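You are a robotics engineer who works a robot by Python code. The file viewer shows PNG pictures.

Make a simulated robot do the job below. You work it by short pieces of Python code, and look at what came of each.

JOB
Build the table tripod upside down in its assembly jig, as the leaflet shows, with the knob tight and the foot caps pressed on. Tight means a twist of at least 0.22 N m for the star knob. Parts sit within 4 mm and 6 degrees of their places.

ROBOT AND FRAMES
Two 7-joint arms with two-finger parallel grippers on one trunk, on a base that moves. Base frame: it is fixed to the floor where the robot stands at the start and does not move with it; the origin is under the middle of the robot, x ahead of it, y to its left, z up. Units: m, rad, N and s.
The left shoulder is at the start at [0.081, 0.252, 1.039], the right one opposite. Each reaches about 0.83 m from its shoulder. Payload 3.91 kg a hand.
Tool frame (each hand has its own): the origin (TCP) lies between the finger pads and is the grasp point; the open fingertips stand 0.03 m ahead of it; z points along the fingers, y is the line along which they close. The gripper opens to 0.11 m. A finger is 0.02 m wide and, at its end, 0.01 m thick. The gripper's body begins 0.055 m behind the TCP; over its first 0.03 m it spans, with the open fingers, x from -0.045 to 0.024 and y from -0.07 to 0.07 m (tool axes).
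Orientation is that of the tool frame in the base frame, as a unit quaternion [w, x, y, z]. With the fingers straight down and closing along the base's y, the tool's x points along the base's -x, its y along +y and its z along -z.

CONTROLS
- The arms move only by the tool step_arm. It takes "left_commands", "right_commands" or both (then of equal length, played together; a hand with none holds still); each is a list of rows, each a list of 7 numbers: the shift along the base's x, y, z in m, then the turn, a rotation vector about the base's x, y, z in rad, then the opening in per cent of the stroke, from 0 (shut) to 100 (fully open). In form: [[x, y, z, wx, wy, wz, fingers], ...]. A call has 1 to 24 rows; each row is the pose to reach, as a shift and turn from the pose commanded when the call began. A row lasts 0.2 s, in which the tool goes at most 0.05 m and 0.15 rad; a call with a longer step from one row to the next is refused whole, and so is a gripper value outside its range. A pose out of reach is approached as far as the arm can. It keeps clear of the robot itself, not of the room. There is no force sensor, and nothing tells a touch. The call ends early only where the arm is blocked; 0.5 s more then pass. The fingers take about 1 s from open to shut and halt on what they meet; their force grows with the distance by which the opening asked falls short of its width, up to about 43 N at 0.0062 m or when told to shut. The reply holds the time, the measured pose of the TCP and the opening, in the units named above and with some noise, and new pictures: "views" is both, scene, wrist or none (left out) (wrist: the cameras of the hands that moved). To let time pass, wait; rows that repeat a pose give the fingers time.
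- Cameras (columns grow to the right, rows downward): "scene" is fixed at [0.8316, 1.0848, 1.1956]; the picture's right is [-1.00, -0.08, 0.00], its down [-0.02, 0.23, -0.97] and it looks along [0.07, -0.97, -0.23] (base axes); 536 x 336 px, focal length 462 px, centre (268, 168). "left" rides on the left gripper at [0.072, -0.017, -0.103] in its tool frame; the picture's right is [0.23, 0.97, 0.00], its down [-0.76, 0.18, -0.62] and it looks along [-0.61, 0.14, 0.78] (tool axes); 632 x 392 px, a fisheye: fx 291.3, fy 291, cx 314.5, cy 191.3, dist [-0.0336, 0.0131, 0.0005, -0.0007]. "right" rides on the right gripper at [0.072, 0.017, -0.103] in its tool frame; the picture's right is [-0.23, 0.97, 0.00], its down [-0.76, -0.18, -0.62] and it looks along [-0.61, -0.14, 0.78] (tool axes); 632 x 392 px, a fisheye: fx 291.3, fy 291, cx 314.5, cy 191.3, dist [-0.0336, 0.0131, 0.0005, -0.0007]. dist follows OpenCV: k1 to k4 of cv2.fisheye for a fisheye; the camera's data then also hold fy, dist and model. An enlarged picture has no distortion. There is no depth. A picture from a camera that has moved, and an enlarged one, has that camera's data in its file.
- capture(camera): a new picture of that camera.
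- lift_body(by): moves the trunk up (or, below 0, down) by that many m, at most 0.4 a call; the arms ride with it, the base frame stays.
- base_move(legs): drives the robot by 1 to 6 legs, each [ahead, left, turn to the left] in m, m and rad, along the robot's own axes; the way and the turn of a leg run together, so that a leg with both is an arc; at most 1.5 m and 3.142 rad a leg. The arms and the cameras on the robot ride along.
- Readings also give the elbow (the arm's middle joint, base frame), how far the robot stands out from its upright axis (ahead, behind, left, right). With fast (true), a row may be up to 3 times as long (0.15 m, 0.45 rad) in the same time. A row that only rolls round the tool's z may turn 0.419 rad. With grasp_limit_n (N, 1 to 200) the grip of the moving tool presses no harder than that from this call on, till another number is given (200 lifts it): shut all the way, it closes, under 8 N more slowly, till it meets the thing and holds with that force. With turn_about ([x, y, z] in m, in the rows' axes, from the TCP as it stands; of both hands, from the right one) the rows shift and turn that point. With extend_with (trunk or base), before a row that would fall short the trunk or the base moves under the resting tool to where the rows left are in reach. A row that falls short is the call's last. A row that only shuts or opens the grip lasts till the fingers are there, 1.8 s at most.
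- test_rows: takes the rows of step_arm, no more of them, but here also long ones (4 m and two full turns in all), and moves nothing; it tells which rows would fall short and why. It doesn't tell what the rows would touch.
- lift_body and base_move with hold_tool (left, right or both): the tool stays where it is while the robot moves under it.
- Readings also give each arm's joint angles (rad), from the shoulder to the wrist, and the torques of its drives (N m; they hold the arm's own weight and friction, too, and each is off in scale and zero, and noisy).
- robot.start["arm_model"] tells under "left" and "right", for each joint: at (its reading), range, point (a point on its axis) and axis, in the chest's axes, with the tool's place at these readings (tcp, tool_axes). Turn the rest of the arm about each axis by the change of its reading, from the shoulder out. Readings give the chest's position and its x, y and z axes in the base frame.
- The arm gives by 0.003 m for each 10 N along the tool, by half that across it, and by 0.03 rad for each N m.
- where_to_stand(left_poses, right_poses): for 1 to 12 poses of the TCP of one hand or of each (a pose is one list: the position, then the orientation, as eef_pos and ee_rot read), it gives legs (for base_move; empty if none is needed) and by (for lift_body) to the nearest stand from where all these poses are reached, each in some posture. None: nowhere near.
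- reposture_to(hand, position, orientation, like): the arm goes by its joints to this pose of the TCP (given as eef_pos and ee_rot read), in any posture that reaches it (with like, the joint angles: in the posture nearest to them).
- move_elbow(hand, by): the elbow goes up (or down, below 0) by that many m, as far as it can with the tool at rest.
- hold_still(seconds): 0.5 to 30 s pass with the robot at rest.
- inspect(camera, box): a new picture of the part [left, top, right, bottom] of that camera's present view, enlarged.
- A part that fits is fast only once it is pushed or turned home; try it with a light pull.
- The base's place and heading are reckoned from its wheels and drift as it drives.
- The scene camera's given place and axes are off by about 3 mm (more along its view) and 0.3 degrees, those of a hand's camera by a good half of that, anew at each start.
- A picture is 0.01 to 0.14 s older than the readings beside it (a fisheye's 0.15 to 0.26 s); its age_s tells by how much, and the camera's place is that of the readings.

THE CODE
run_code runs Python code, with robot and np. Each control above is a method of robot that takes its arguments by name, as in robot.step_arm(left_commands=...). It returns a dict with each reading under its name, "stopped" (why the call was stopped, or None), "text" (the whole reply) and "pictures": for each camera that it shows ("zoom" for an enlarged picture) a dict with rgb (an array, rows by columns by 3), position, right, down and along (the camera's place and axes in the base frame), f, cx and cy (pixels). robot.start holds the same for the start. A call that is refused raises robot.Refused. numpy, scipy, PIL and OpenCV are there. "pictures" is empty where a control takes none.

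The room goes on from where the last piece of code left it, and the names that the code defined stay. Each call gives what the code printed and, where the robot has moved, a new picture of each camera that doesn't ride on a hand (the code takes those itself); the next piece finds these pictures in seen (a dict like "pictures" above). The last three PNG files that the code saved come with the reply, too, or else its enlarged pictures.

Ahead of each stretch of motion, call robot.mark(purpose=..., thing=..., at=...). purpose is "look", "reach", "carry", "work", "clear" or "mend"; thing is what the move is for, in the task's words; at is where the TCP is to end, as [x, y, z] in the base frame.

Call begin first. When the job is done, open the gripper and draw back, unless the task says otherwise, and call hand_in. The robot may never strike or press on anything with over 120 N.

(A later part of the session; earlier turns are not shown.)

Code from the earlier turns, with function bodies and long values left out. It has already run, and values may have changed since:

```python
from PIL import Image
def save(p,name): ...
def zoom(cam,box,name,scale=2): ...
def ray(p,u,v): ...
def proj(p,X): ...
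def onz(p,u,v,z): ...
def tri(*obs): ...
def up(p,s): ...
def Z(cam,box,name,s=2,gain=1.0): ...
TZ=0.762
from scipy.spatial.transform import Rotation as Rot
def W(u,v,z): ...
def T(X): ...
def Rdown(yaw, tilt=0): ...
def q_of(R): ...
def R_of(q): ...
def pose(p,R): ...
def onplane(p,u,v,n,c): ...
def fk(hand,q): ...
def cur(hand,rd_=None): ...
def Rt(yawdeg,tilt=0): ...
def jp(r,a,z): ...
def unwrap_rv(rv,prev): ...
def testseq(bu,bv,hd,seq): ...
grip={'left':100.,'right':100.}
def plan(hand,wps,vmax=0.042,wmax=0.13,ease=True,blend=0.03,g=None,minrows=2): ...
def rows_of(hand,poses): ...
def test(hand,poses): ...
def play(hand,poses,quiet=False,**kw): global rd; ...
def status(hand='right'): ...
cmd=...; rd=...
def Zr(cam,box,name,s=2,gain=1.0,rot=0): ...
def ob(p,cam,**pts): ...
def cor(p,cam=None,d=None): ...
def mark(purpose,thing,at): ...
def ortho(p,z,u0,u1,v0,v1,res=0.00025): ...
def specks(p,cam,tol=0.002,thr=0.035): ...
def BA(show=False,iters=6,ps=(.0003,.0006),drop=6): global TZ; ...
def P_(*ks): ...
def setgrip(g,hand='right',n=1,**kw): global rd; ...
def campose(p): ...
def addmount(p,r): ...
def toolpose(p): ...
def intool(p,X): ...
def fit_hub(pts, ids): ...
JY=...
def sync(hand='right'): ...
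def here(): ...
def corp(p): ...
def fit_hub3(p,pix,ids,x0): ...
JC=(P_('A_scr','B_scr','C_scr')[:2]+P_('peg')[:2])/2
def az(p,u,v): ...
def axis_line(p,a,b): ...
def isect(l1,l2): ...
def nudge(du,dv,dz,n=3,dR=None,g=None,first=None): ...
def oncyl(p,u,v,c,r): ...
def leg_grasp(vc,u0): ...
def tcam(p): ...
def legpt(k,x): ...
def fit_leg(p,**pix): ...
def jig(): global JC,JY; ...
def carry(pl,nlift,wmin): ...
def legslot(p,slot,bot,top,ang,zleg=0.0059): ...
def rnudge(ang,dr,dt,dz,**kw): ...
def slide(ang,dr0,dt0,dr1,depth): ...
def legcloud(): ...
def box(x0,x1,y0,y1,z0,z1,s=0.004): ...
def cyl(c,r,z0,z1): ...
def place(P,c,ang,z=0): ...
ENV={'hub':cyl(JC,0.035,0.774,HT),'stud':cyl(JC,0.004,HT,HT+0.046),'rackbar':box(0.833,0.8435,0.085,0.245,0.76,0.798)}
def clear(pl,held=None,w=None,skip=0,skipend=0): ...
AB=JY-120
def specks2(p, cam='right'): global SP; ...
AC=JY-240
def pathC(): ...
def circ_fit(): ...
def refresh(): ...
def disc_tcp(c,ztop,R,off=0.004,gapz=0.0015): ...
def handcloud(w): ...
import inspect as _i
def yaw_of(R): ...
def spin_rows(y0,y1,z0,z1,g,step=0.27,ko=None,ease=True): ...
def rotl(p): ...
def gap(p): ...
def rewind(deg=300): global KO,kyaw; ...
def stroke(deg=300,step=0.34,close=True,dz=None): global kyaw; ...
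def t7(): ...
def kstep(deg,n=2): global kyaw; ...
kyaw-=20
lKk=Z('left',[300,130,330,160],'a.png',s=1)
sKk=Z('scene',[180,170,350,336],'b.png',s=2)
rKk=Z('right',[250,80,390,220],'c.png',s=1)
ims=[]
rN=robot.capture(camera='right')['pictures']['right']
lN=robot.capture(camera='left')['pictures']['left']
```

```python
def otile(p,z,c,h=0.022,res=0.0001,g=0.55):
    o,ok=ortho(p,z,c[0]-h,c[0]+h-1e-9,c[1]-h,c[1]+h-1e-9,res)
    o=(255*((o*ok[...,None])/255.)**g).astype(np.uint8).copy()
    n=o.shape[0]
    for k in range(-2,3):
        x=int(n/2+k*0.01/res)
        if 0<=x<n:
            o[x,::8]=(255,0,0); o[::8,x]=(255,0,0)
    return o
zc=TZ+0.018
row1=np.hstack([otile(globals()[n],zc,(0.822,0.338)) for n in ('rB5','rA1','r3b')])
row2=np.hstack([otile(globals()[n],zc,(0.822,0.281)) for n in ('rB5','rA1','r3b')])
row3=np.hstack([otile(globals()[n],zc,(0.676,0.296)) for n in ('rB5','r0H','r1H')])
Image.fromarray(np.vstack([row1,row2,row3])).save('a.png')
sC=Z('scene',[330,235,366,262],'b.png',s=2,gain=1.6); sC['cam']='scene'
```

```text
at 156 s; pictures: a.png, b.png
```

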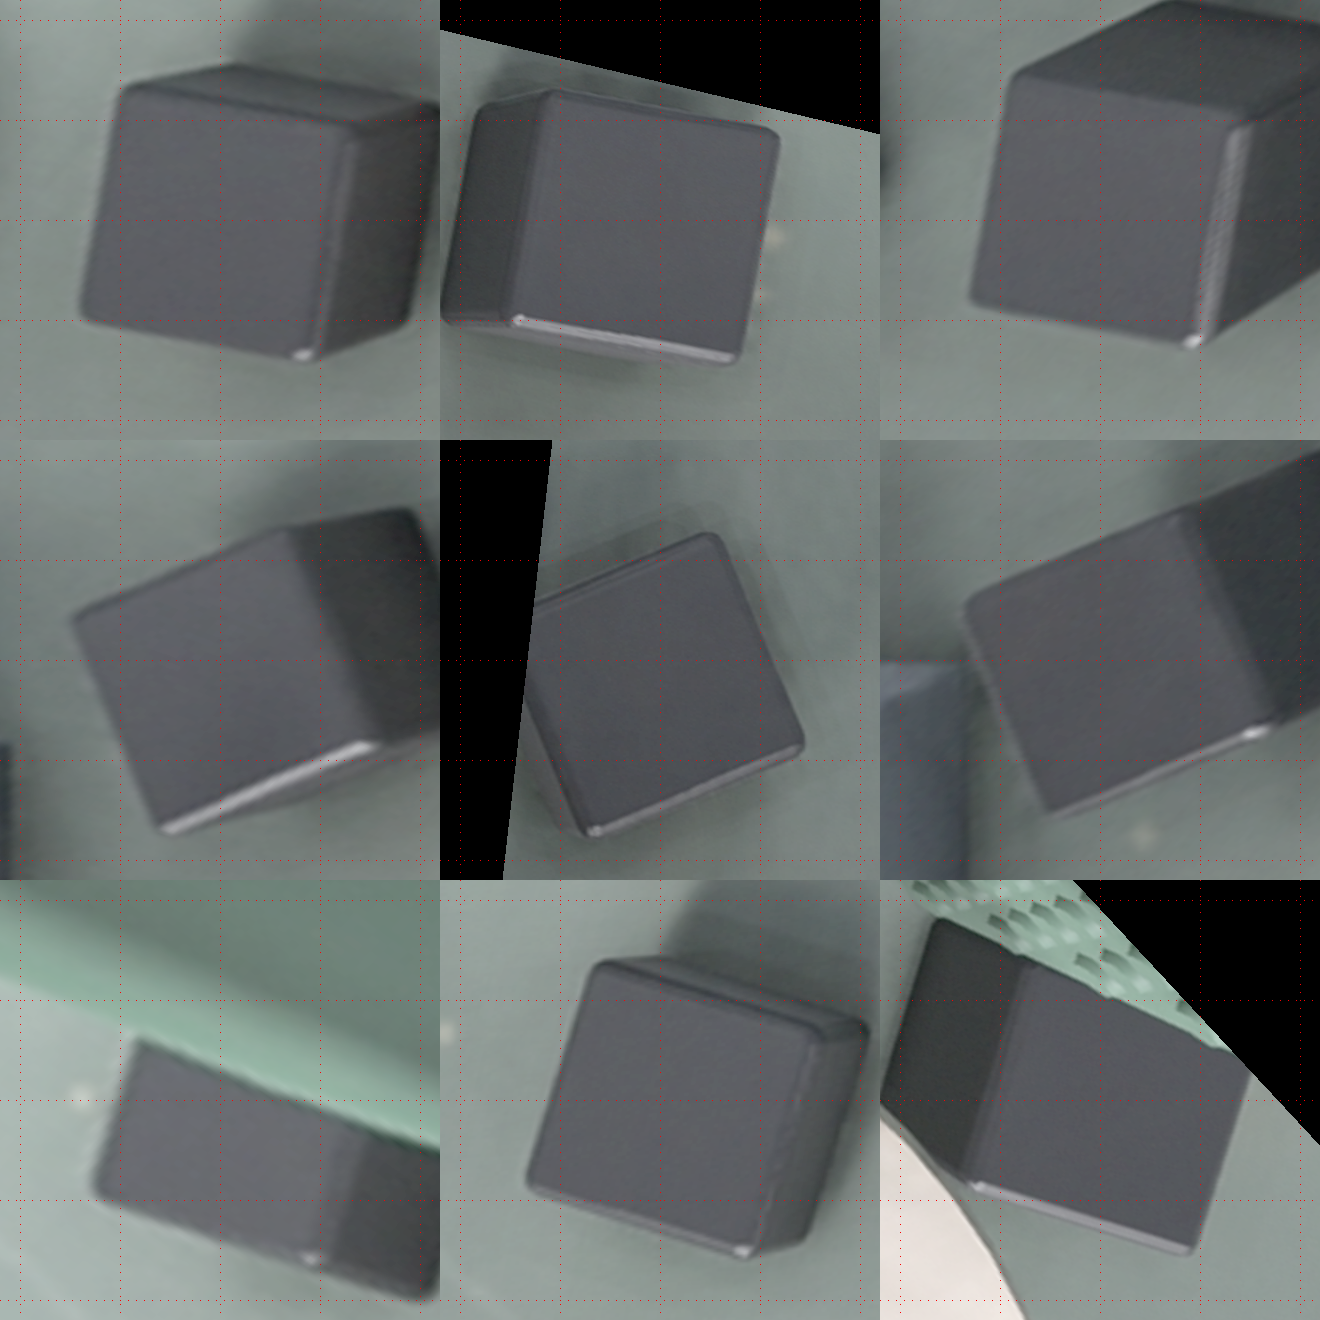

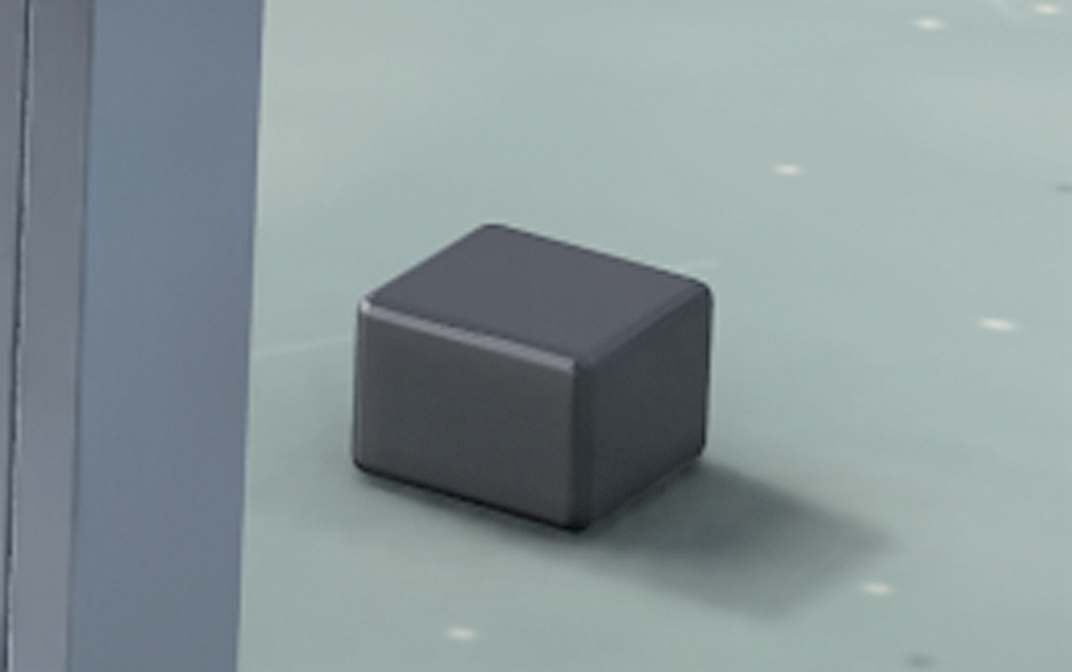

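```python
caps=[((0.8222,0.3376),-10.2),((0.8235,0.2815),22.0),((0.6770,0.2978),-16.8)]
sFA=Z('scene',[180,172,216,204],'a.png',s=2,gain=1.3); sFA['cam']='scene'
lFA=Z('left',[258,138,288,168],'b.png',s=2,gain=1.3); lFA['cam']='left'
print(AB,AC,JY)
for k in ENV: print(k,ENV[k].min(0),ENV[k].max(0))
```

```text
-120.38510137983907 -240.38510137983909 -0.3851013798390714
hub [0.7298 0.5207 0.774 ] [0.7998 0.5907 0.8685]
stud [0.761  0.5518 0.8685] [0.7688 0.5597 0.9145]
rackbar [0.833 0.085 0.76 ] [0.8435 0.245  0.798 ]
postA [0.8981 0.5377 0.77  ] [0.9184 0.5718 0.9205]
postB [0.6725 0.4147 0.77  ] [0.7119 0.4492 0.9205]
postC [0.6741 0.6634 0.77  ] [0.7136 0.6976 0.9205]
rp0 [0.916  0.2058 0.77  ] [0.938  0.2398 0.866 ]
rp1 [0.916  0.1475 0.77  ] [0.938  0.1815 0.866 ]
rp2 [0.916  0.0894 0.77  ] [0.938  0.1234 0.866 ]
legA [0.7937 0.5454 0.7898] [0.9258 0.5648 0.9578]
legB [0.6772 0.4122 0.7898] [0.7599 0.5354 0.9578]
legC [0.6792 0.5761 0.7898] [0.7605 0.7    0.9578]
leaflet [1.     0.25   0.7614] [1.1829 0.68   0.9915]
disc [0.7218 0.5104 0.869 ] [0.8118 0.6004 0.8915]
at 156 s; pictures: a.png, b.png
```

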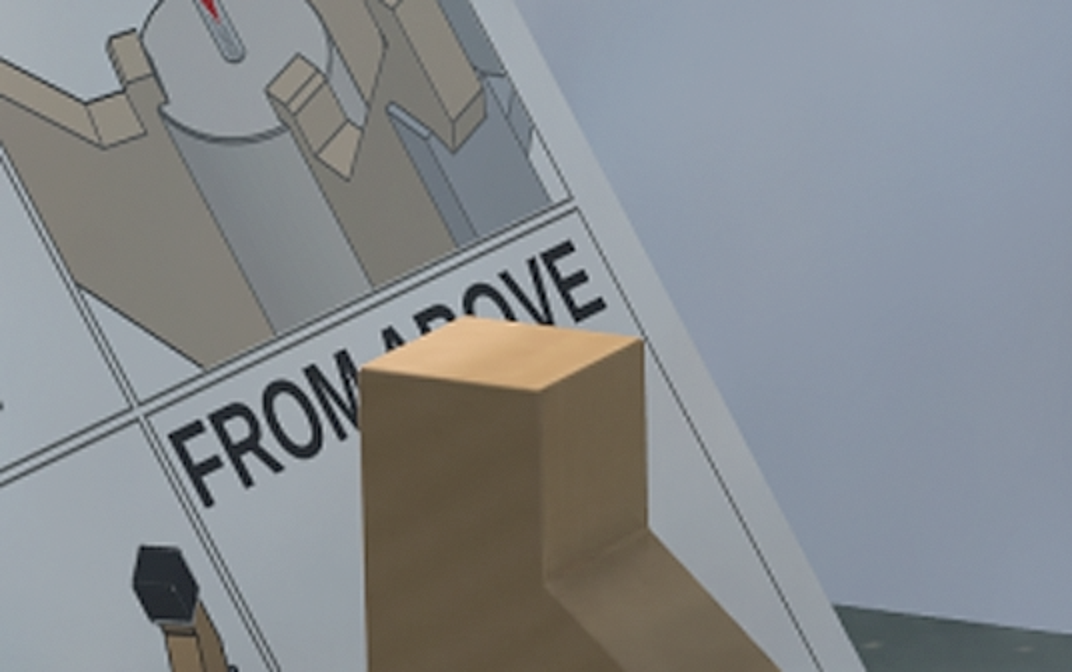

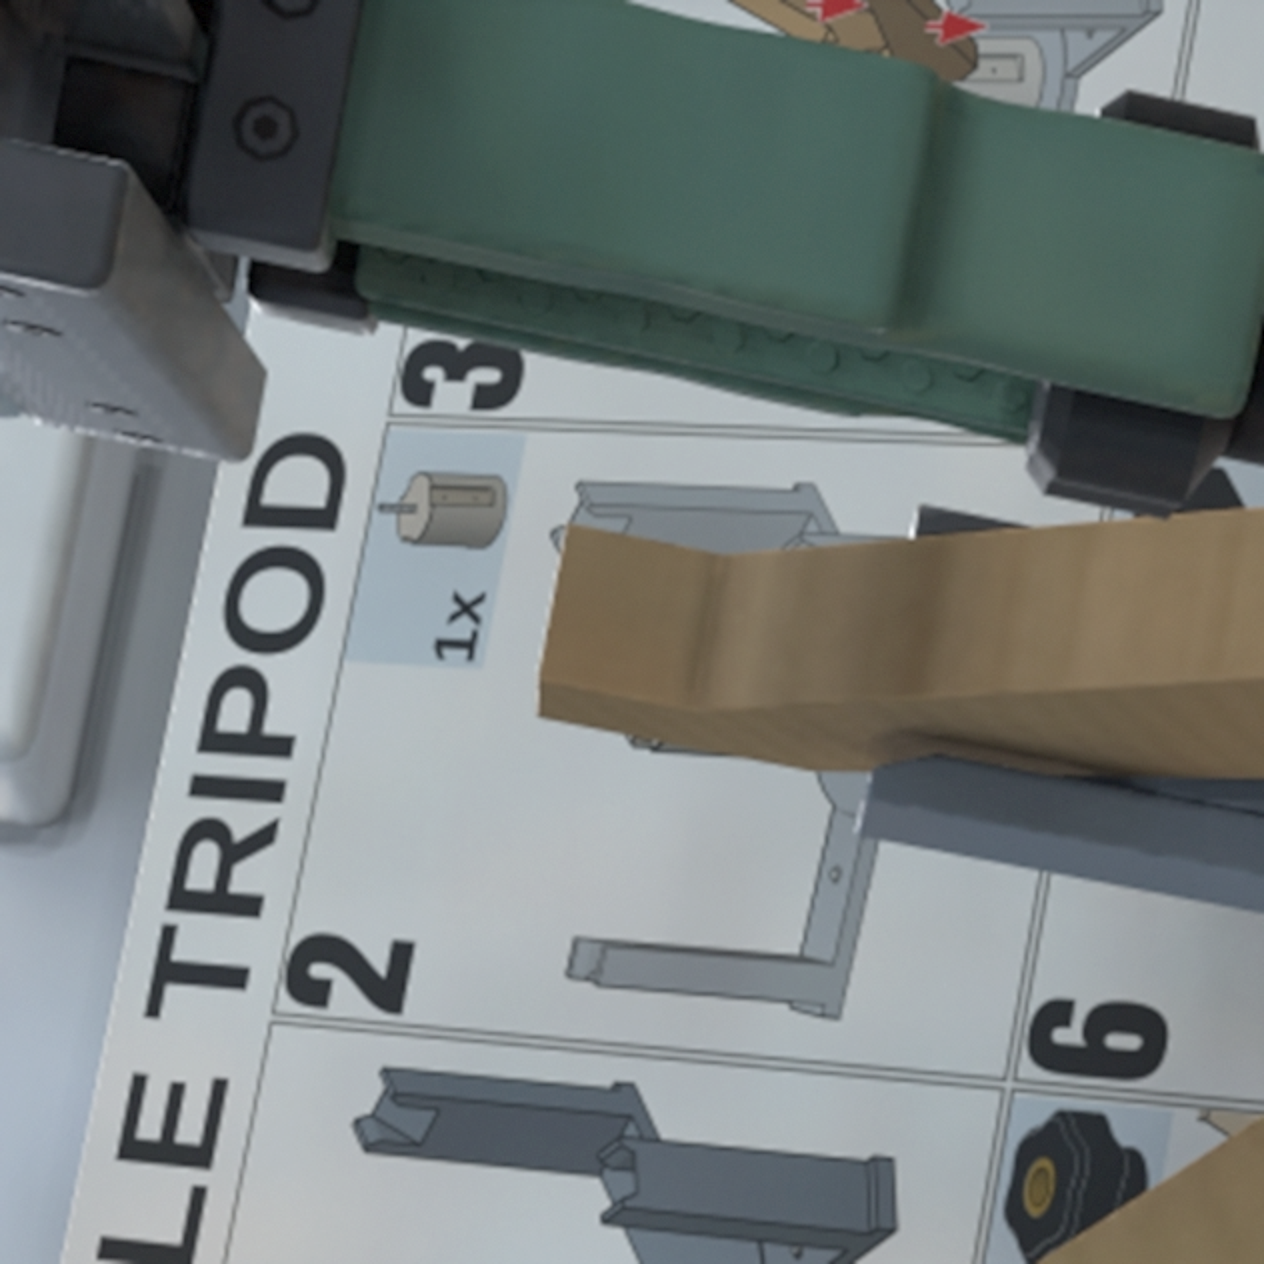

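```python
def tr(*a):
    r=tri(*[(cor(p),u,v) for p,u,v in a]); return r
for s,l in (((360,369),(539,715)),((542,391),(540,681)),((643,339),(568,526))):
    r=tr((sFA,*s),(lFA,*l)); print(T(r[0]),r[1]) if isinstance(r,tuple) else print(T(r))
cs=[T(onz(cor(sFA),u,v,0.959)) for u,v in ((360,369),(542,391),(643,339),(465,317))]; print(np.array(cs),np.mean(cs,0))
ENV['knob']=cyl(0.7668,0.5554,0.0195,0.89,0.917) if len(_i.signature(cyl).parameters)>=5 else None
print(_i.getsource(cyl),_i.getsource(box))
```

```text
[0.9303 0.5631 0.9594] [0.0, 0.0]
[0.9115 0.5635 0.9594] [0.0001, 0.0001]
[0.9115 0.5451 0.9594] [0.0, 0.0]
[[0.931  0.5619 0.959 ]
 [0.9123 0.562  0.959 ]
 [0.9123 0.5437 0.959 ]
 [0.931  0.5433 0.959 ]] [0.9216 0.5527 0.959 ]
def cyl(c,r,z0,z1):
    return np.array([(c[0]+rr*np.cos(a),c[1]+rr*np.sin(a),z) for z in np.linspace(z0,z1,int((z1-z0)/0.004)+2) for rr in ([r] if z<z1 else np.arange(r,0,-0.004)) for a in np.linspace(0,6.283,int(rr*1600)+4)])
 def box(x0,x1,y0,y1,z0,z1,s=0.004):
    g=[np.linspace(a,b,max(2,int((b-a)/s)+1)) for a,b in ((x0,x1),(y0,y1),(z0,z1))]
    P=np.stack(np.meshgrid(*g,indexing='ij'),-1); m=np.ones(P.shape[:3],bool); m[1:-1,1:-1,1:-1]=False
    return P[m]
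at 156 s; pictures: none, as the robot has not moved
```

```python
ENV['knob']=cyl(JC,0.0195,0.89,0.917)
FA=np.array([0.9209,0.5541,0.9594])
p,R=cmd['right']
(c,y)=caps[0]
hov=W(c[0],c[1],0.835)
mark('clear','star knob',p+np.array([0,0,0.04]))
pl0=[(p,R,45)]
grip_save=grip['right']; grip['right']=45
pl=plan('right',[(p+np.array([0,0,0.045]),R,45),(W(0.80,0.43,0.975),Rt(-55),42),(W(c[0],c[1]+0.01,0.89),Rt(y-8),40),(hov,Rt(y),40)],vmax=0.04,wmax=0.135)
print(len(pl),clear(pl,skip=0),test('right',pl[:24]))
grip['right']=grip_save
for a in pl: print(T(a[0]),round(yaw_of(a[1])),round(a[2]))
```

```text
15 {'hub': (0.035, 1), 'stud': (0.018, 1), 'legA': (0.027, 1), 'legB': (0.031, 1), 'legC': (0.027, 1), 'disc': (0.017, 1), 'knob': (0.005, 1)} every row is in reach
[0.7675 0.556  0.9425] -103 45
[0.769  0.5503 0.968 ] -102 45
[0.7734 0.5331 0.9743] -94 44
[0.7787 0.5127 0.9744] -86 44
[0.7839 0.4923 0.9746] -78 43
[0.7892 0.4719 0.9747] -71 43
[0.7945 0.4515 0.9749] -63 43
[0.7996 0.4317 0.9717] -55 42
[0.8044 0.4137 0.9582] -48 42
[0.809  0.3965 0.9405] -40 41
[0.8137 0.3793 0.9227] -32 41
[0.8183 0.3621 0.9049] -25 40
[0.8216 0.3479 0.8808] -17 40
[0.8222 0.34   0.8479] -12 40
[0.8222 0.3376 0.835 ] -10 40
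at 156 s; pictures: scene
```

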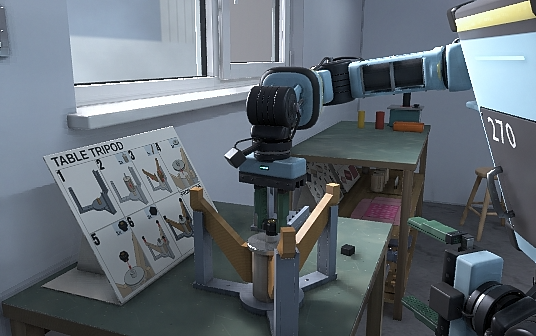

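```python
p,R=cmd['right']
mark('clear','star knob',pl[1][0])
setgrip(45,grasp_limit_n=200)
mark('reach','foot cap',W(c[0],c[1],TZ+0.034))
def soft(pl):
    a,b=pl[-2],pl[-1]
    return pl[:-1]+[(a[0]*0.2+b[0]*0.8,Rot.from_rotvec((b[1]*a[1].inv()).as_rotvec()*0.9)*a[1],b[2]),b]
play('right',soft(pl))
rC1=Z('right',[240,60,400,220],'a.png',s=2,gain=1.4); rC1['cam']='right'
sFK=Z('scene',[230,200,320,260],'b.png',s=2,gain=1.2); sFK['cam']='scene'
Image.fromarray(otile(rC1,TZ+0.018,c)).save('c.png')
tp,Rr=here(); print(T(tp),yaw_of(Rr))
```

```text
t=156.7 right T[0.7692 0.5555 0.9292] err_mm[ 1.6 -0.4  0.1] rot_deg[0.07 0.25 0.38] w=0.0496 q=[1.777, 0.457, -1.597, 1.724, -1.717, 1.499, 0.206] tau=[15.48, -0.36, 6.85, 0.94, -0.1, -0.01, 0.07] elbowT[0.741  0.2494 1.145 ]
t=160.4 right T[0.8218 0.336  0.8344] err_mm[-0.4 -1.6 -0.6] rot_deg[-0.24  0.1   0.29] w=0.0448 q=[1.646, 0.974, -1.71, 1.775, -1.812, 1.244, -1.824] tau=[12.78, 2.87, 6.57, 1.27, -0.14, -0.25, 0.06] elbowT[0.6773 0.0864 1.1293]
[0.8228 0.3365 0.8346] -10.00895487634031
at 160 s; pictures: scene, a.png, b.png, c.png
```

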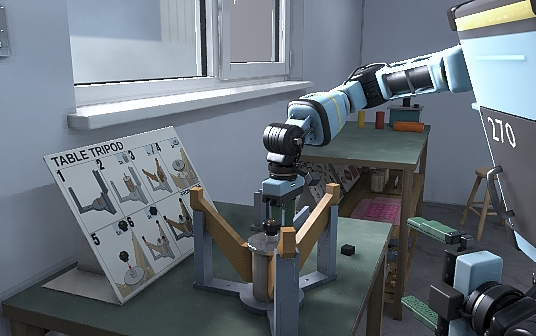

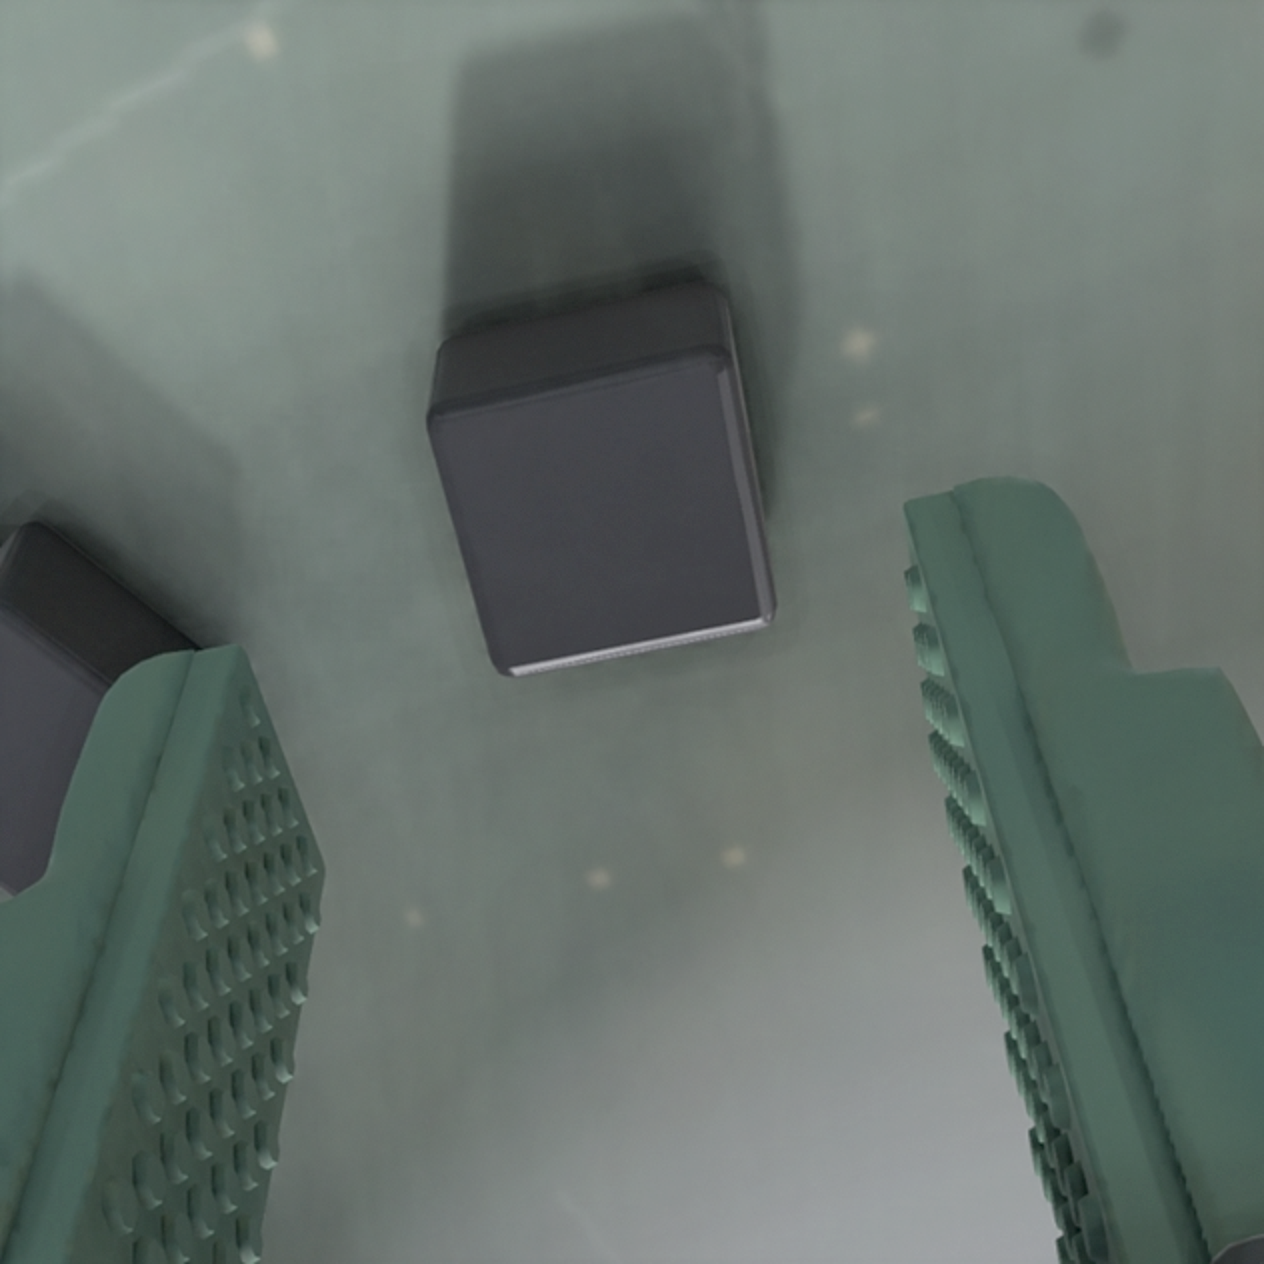

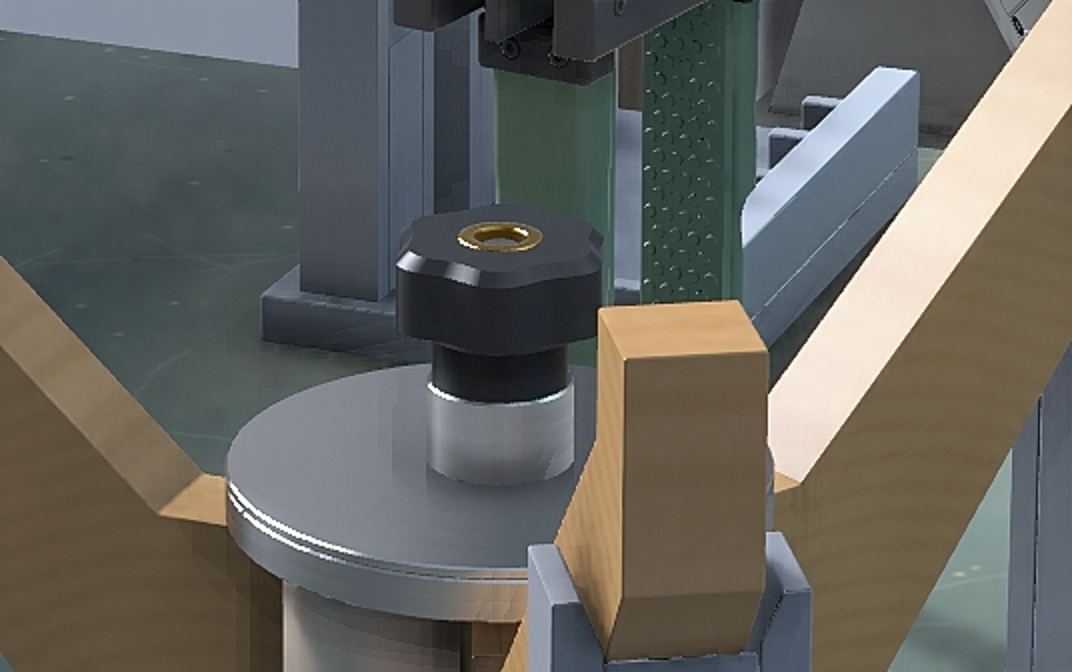

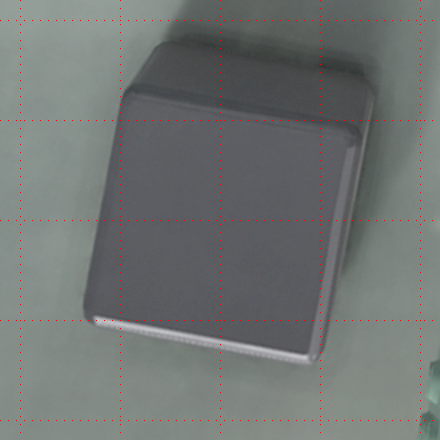

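```python
ZG=TZ+0.034
g1=W(0.8224,0.3385,ZG)
mark('reach','foot cap',g1)
pl=plan('right',[(g1,Rt(y),34)],vmax=0.02)
play('right',pl+[(g1,Rt(y),0)])
rC1g=Z('right',[250,80,390,220],'a.png',s=1,gain=1.4); rC1g['cam']='right'
tp,Rr=here(); print(T(tp),yaw_of(Rr))
```

```text
t=161.9 right T[0.8241 0.3381 0.7959] err_mm[ 1.7 -0.4  0.5] rot_deg[-0.24  0.1   0.29] w=0.0242 q=[1.578, 0.929, -1.726, 1.695, -1.852, 1.176, -1.836] tau=[12.99, 2.45, 5.68, 1.69, -0.11, -0.05, -0.03] elbowT[0.6772 0.0978 1.1126]
[0.8244 0.3382 0.7951] -9.956922927861143
at 162 s; pictures: scene, a.png
```

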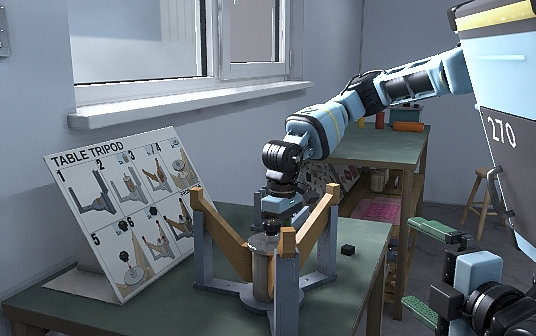

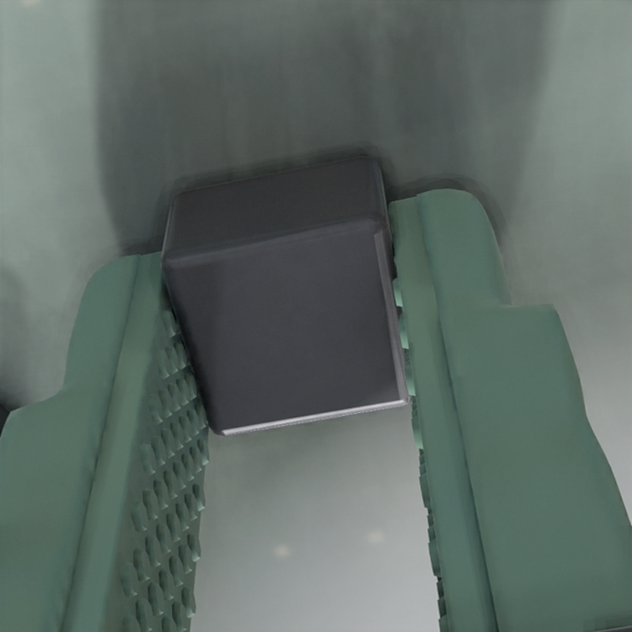

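```python
def tpl(p,u,v,z):
    o,d=ray(tcam(p),u,v); return o+d*(z-o[2])/d[2]
cs=np.array([tpl(rC1g,u,v,0.0168) for u,v in ((163,262),(386,214),(411,404),(215,437))]); print(cs,cs.mean(0))
CO=np.array([cs.mean(0)[0],0.0002,0])
capcloud=box(-0.0125,0.0125,-0.0125,0.0125,0.016,0.034)
p,R=cmd['right']; RA=Rt(-0.6)
hovA=W(FA[0],FA[1],FA[2]+0.034+0.009)-RA.apply(CO)
pl=plan('right',[(p+np.array([0,0,0.07]),R,0),(W(0.875,0.45,1.0),Rt(-4),0),(hovA+W(-0.005,-0.015,0.018),RA,0),(hovA,RA,0)],vmax=0.04,blend=0.02)
pl=soft(pl)
print(len(pl),clear(pl,capcloud,0.0242),test('right',pl))
for a in pl: print(T(a[0]))
```

```text
[[ 0.013  -0.0113  0.0168]
 [ 0.0131  0.0132  0.0168]
 [-0.0111  0.0118  0.0168]
 [-0.0105 -0.0119  0.0168]] [0.0011 0.0004 0.0168]
12 {'legA': (0.011, 12)} every row is in reach
[0.8224 0.3385 0.8087]
[0.8224 0.3385 0.8451]
[0.828  0.3504 0.8797]
[0.8394 0.3746 0.909 ]
[0.8508 0.3988 0.9382]
[0.8623 0.423  0.9675]
[0.8742 0.4483 0.9948]
[0.8897 0.4812 1.0072]
[0.9063 0.5163 1.0152]
[0.9192 0.5456 1.012 ]
[0.9214 0.5522 1.0043]
[0.922  0.5539 1.0024]
at 162 s; pictures: scene
```

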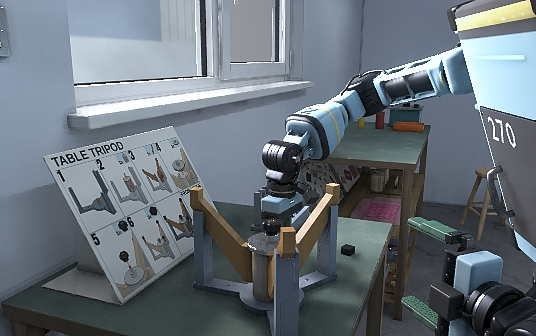

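```python
mark('carry','foot cap',hovA-np.array([0,0,0.02]))
play('right',pl+[pl[-1]])
sA1=Z('scene',[178,165,214,197],'a.png',s=2,gain=1.3); sA1['cam']='scene'
lA1=Z('left',[252,136,282,166],'b.png',s=2,gain=1.3); lA1['cam']='left'
rA1c=Z('right',[250,80,390,220],'c.png',s=2,gain=1.4); rA1c['cam']='right'
tp,Rr=here(); print(T(tp),yaw_of(Rr))
```

```text
t=164.9 right T[0.923  0.5521 1.0018] err_mm[ 1.  -1.7 -0.6] rot_deg[0.   0.   0.15] w=0.0243 q=[1.927, 0.305, -1.557, 1.058, -1.58, 1.58, -2.091] tau=[18.52, -0.45, 5.79, 0.72, -0.08, -0.13, 0.04] elbowT[0.7411 0.3035 1.1903]
[0.922  0.5517 1.0011] -0.49464258909785397
at 165 s; pictures: scene, a.png, b.png, c.png
```

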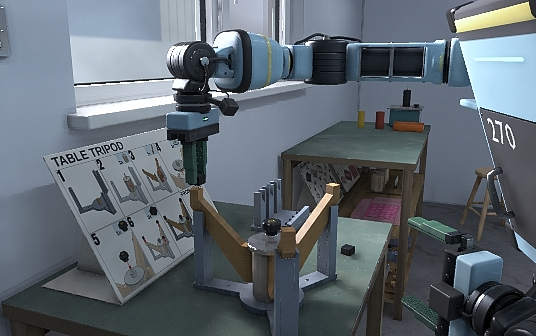

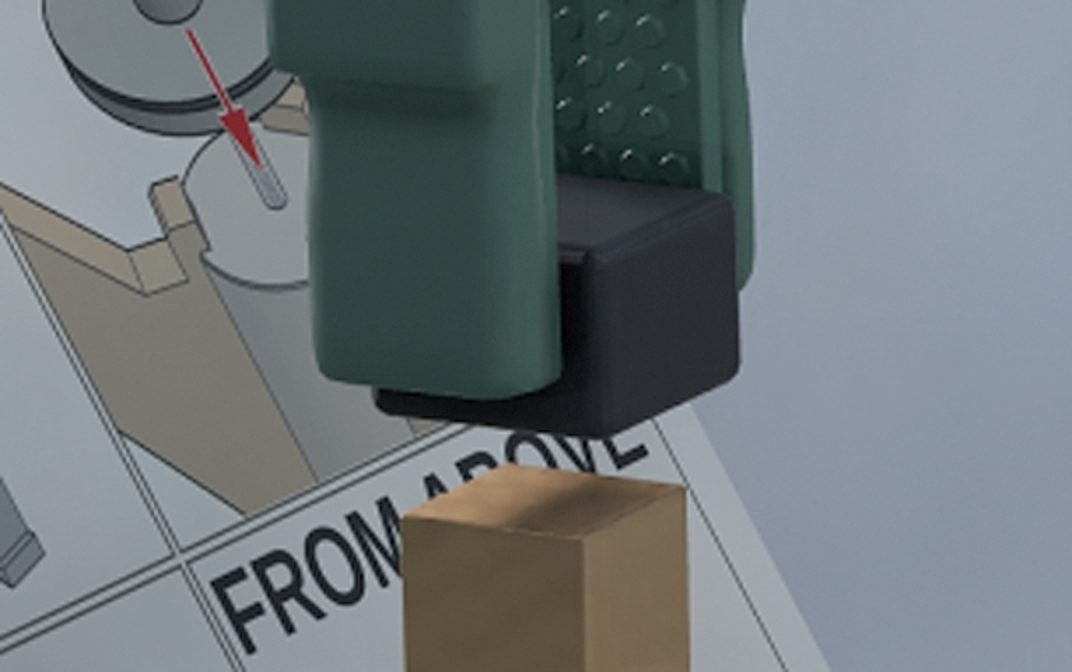

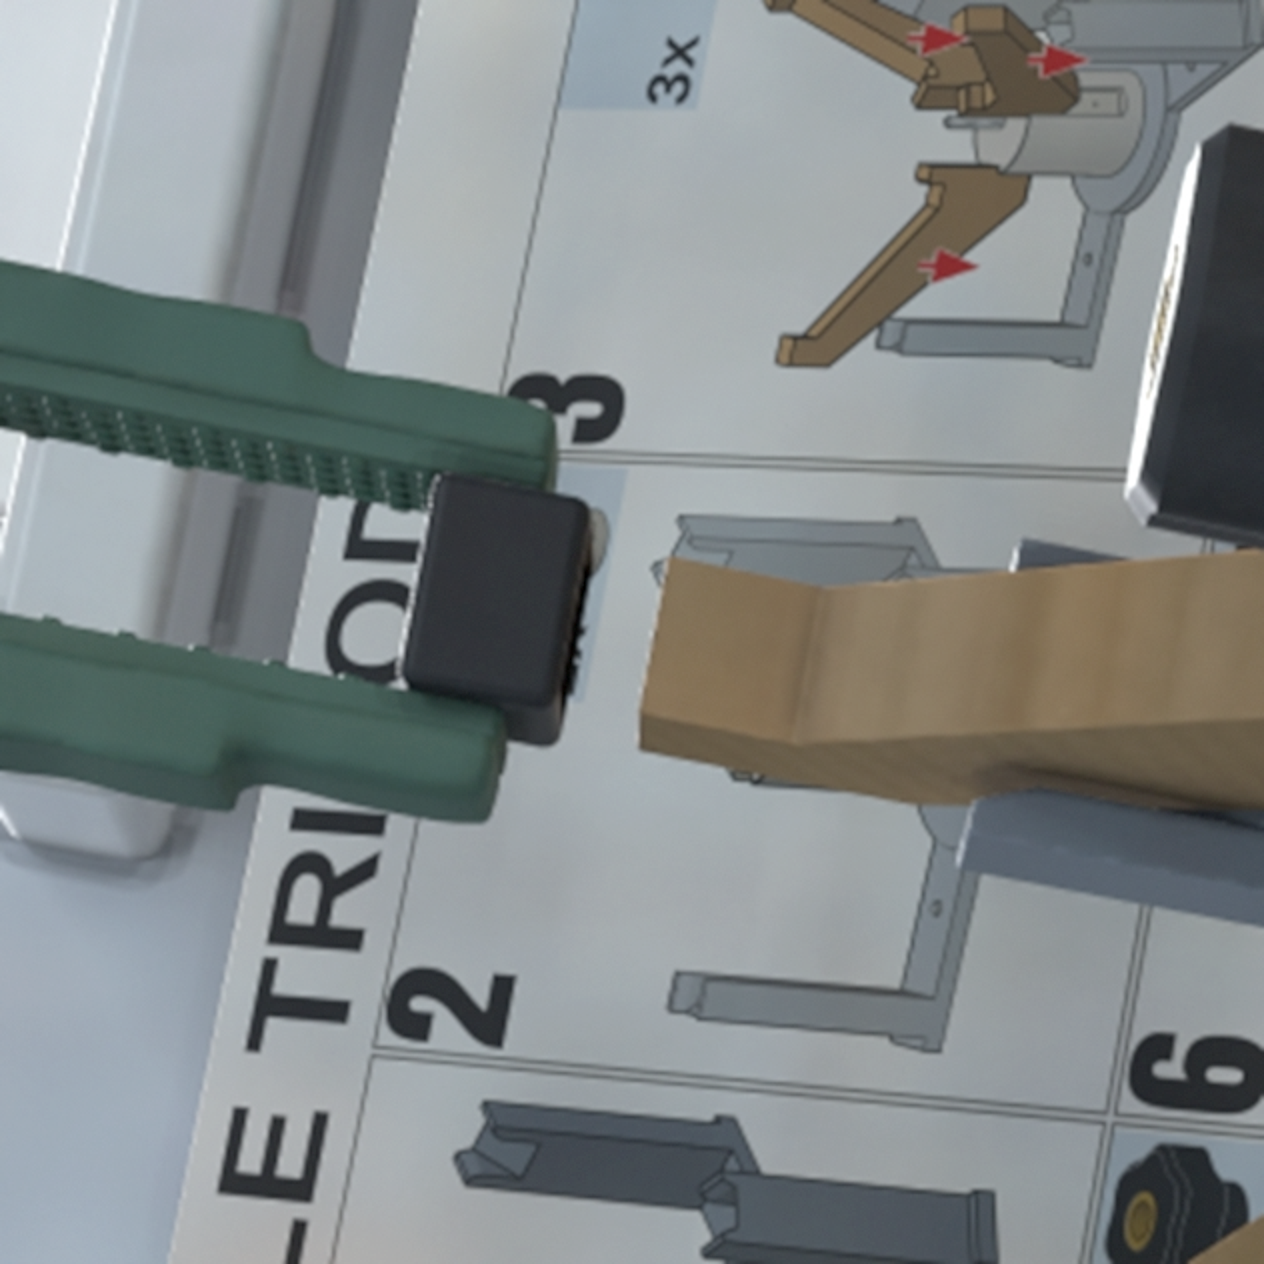

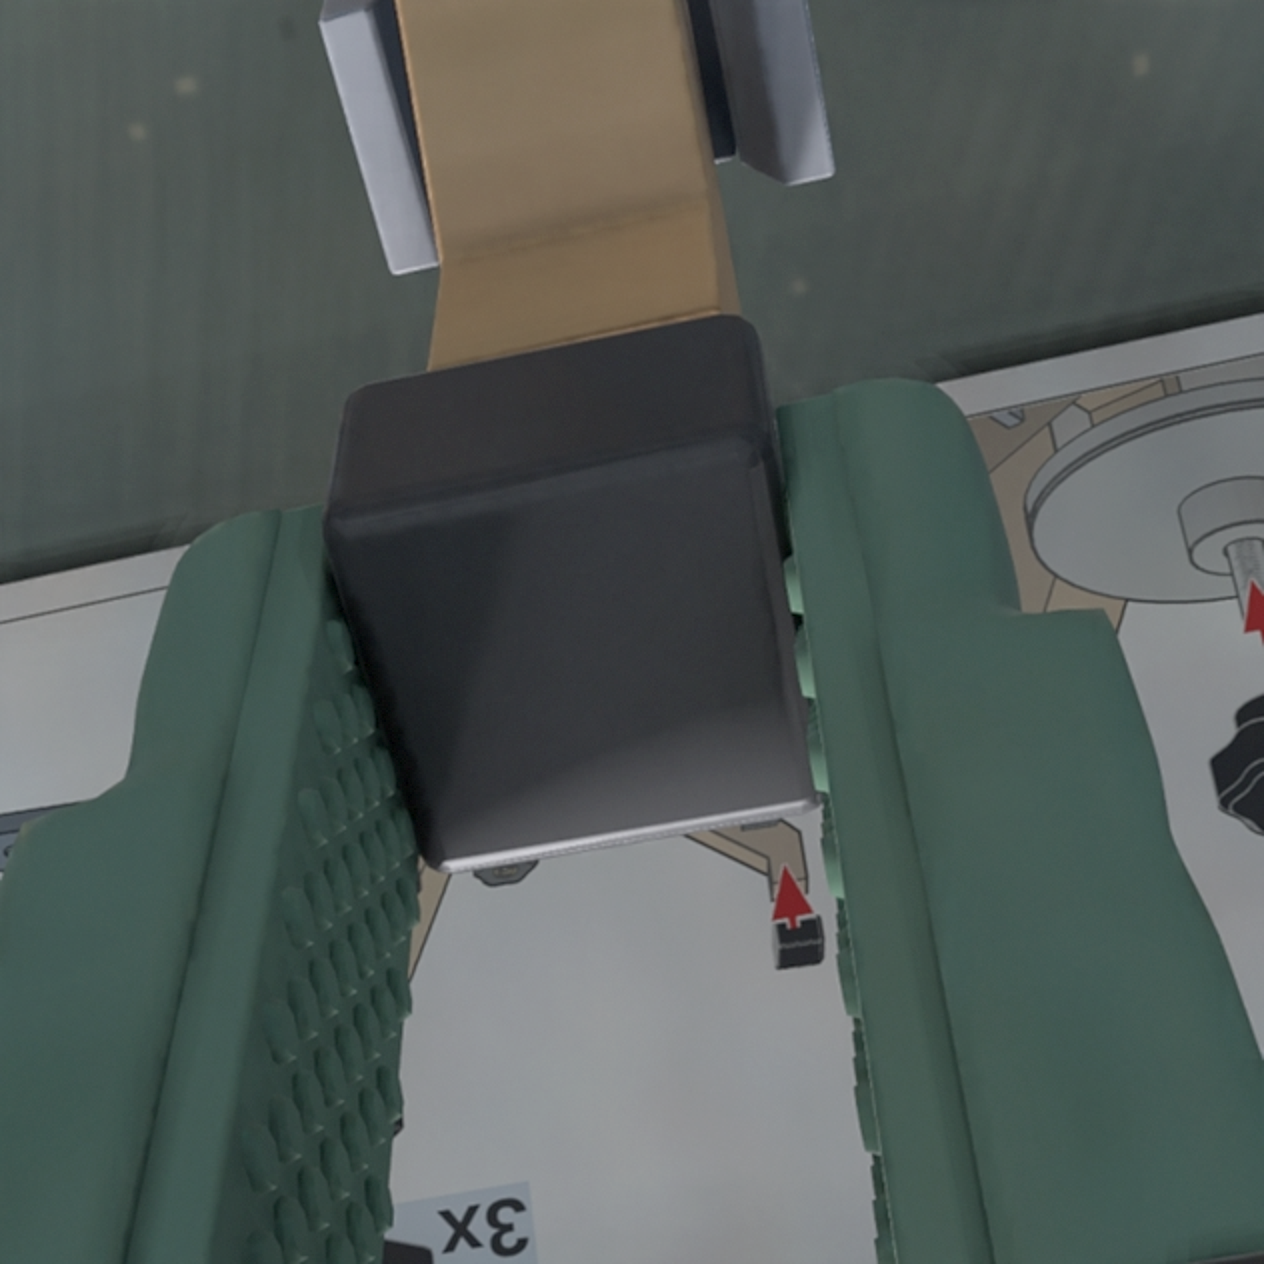

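```python
def off(l,s,lc,sc,lf,sf):
    k,rk=isect(axis_line(l,*lc),axis_line(s,*sc)); f,rf=isect(axis_line(l,*lf),axis_line(s,*sf))
    print('cap',k,np.round(rk,4),'foot',f,np.round(rf,4),'shift mm',(f-k)*1000); return f-k,k,f
d,k,f=off(lA1,sA1,((565,494),(530,743)),((374,400),(740,360)),((690,562),(660,753)),((404,530),(686,500)))
print(T(tri((cor(sA1),598,438),(cor(lA1),553,708))[0]), T(tri((cor(sA1),584,538),(cor(lA1),643,713))[0]))
# hand camera: foot's inner face against the cap's, in the tool frame
def tplx(p,u,v,x):
    o,d=ray(tcam(p),u,v); return o+d*(x-o[0])/d[0]
print('foot',[tplx(rA1c,u,v,0.0011+0.0094) for u,v in ((428,368),(719,310),(441,262),(709,203))])
print('cap',[tplx(rA1c,u,v,0.0011+0.0122) for u,v in ((345,400),(752,325),(328,520),(765,440))])
```

```text
cap [0.9201 0.5524] [0.0144 0.0163] foot [0.921  0.5538] [0.0111 0.0126] shift mm [0.9137 1.3834]
[0.9088 0.5652 0.9691] [0.9117 0.5631 0.9592]
foot [array([ 0.0105, -0.0076,  0.041 ]), array([0.0105, 0.0108, 0.04  ]), array([ 0.0105, -0.0076,  0.0583]), array([0.0105, 0.0109, 0.0579])]
cap [array([ 0.0133, -0.0114,  0.0322]), array([0.0133, 0.0128, 0.0301]), array([ 0.0133, -0.0111,  0.0168]), array([0.0133, 0.0127, 0.0153])]
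at 165 s; pictures: none, as the robot has not moved
```

```python
def step_to(du,dv,dz,fr=(0.5,0.9,1.0),lat=(0.8,1,1),dyaw=0):
    p,R=cmd['right']; d=W(du,dv,0); out=[]
    for a,b in zip(fr,lat): out.append((p+d*b+np.array([0,0,dz*a]),Rot.from_rotvec([0,0,np.radians(dyaw)*b])*R,grip['right']))
    return play('right',out)
mark('carry','foot cap',cmd['right'][0]+W(0.0008,0.0012,-0.006))
step_to(0.0008,0.0012,-0.006)
sA2=Z('scene',[178,165,214,197],'a.png',s=2,gain=1.3); sA2['cam']='scene'
lA2=Z('left',[252,136,282,166],'b.png',s=2,gain=1.3); lA2['cam']='left'
rA2c=Z('right',[250,80,390,220],'c.png',s=2,gain=1.4); rA2c['cam']='right'
```

```text
t=165.6 right T[0.924  0.5541 0.9963] err_mm[ 1.2 -1.  -0.1] rot_deg[-0.02  0.11  0.15] w=0.0243 q=[1.916, 0.297, -1.559, 1.042, -1.585, 1.571, -2.098] tau=[18.65, 0.25, 5.9, 0.71, -0.13, -0.2, 0.05] elbowT[0.7426 0.3085 1.1885]
at 166 s; pictures: scene, a.png, b.png, c.png
```

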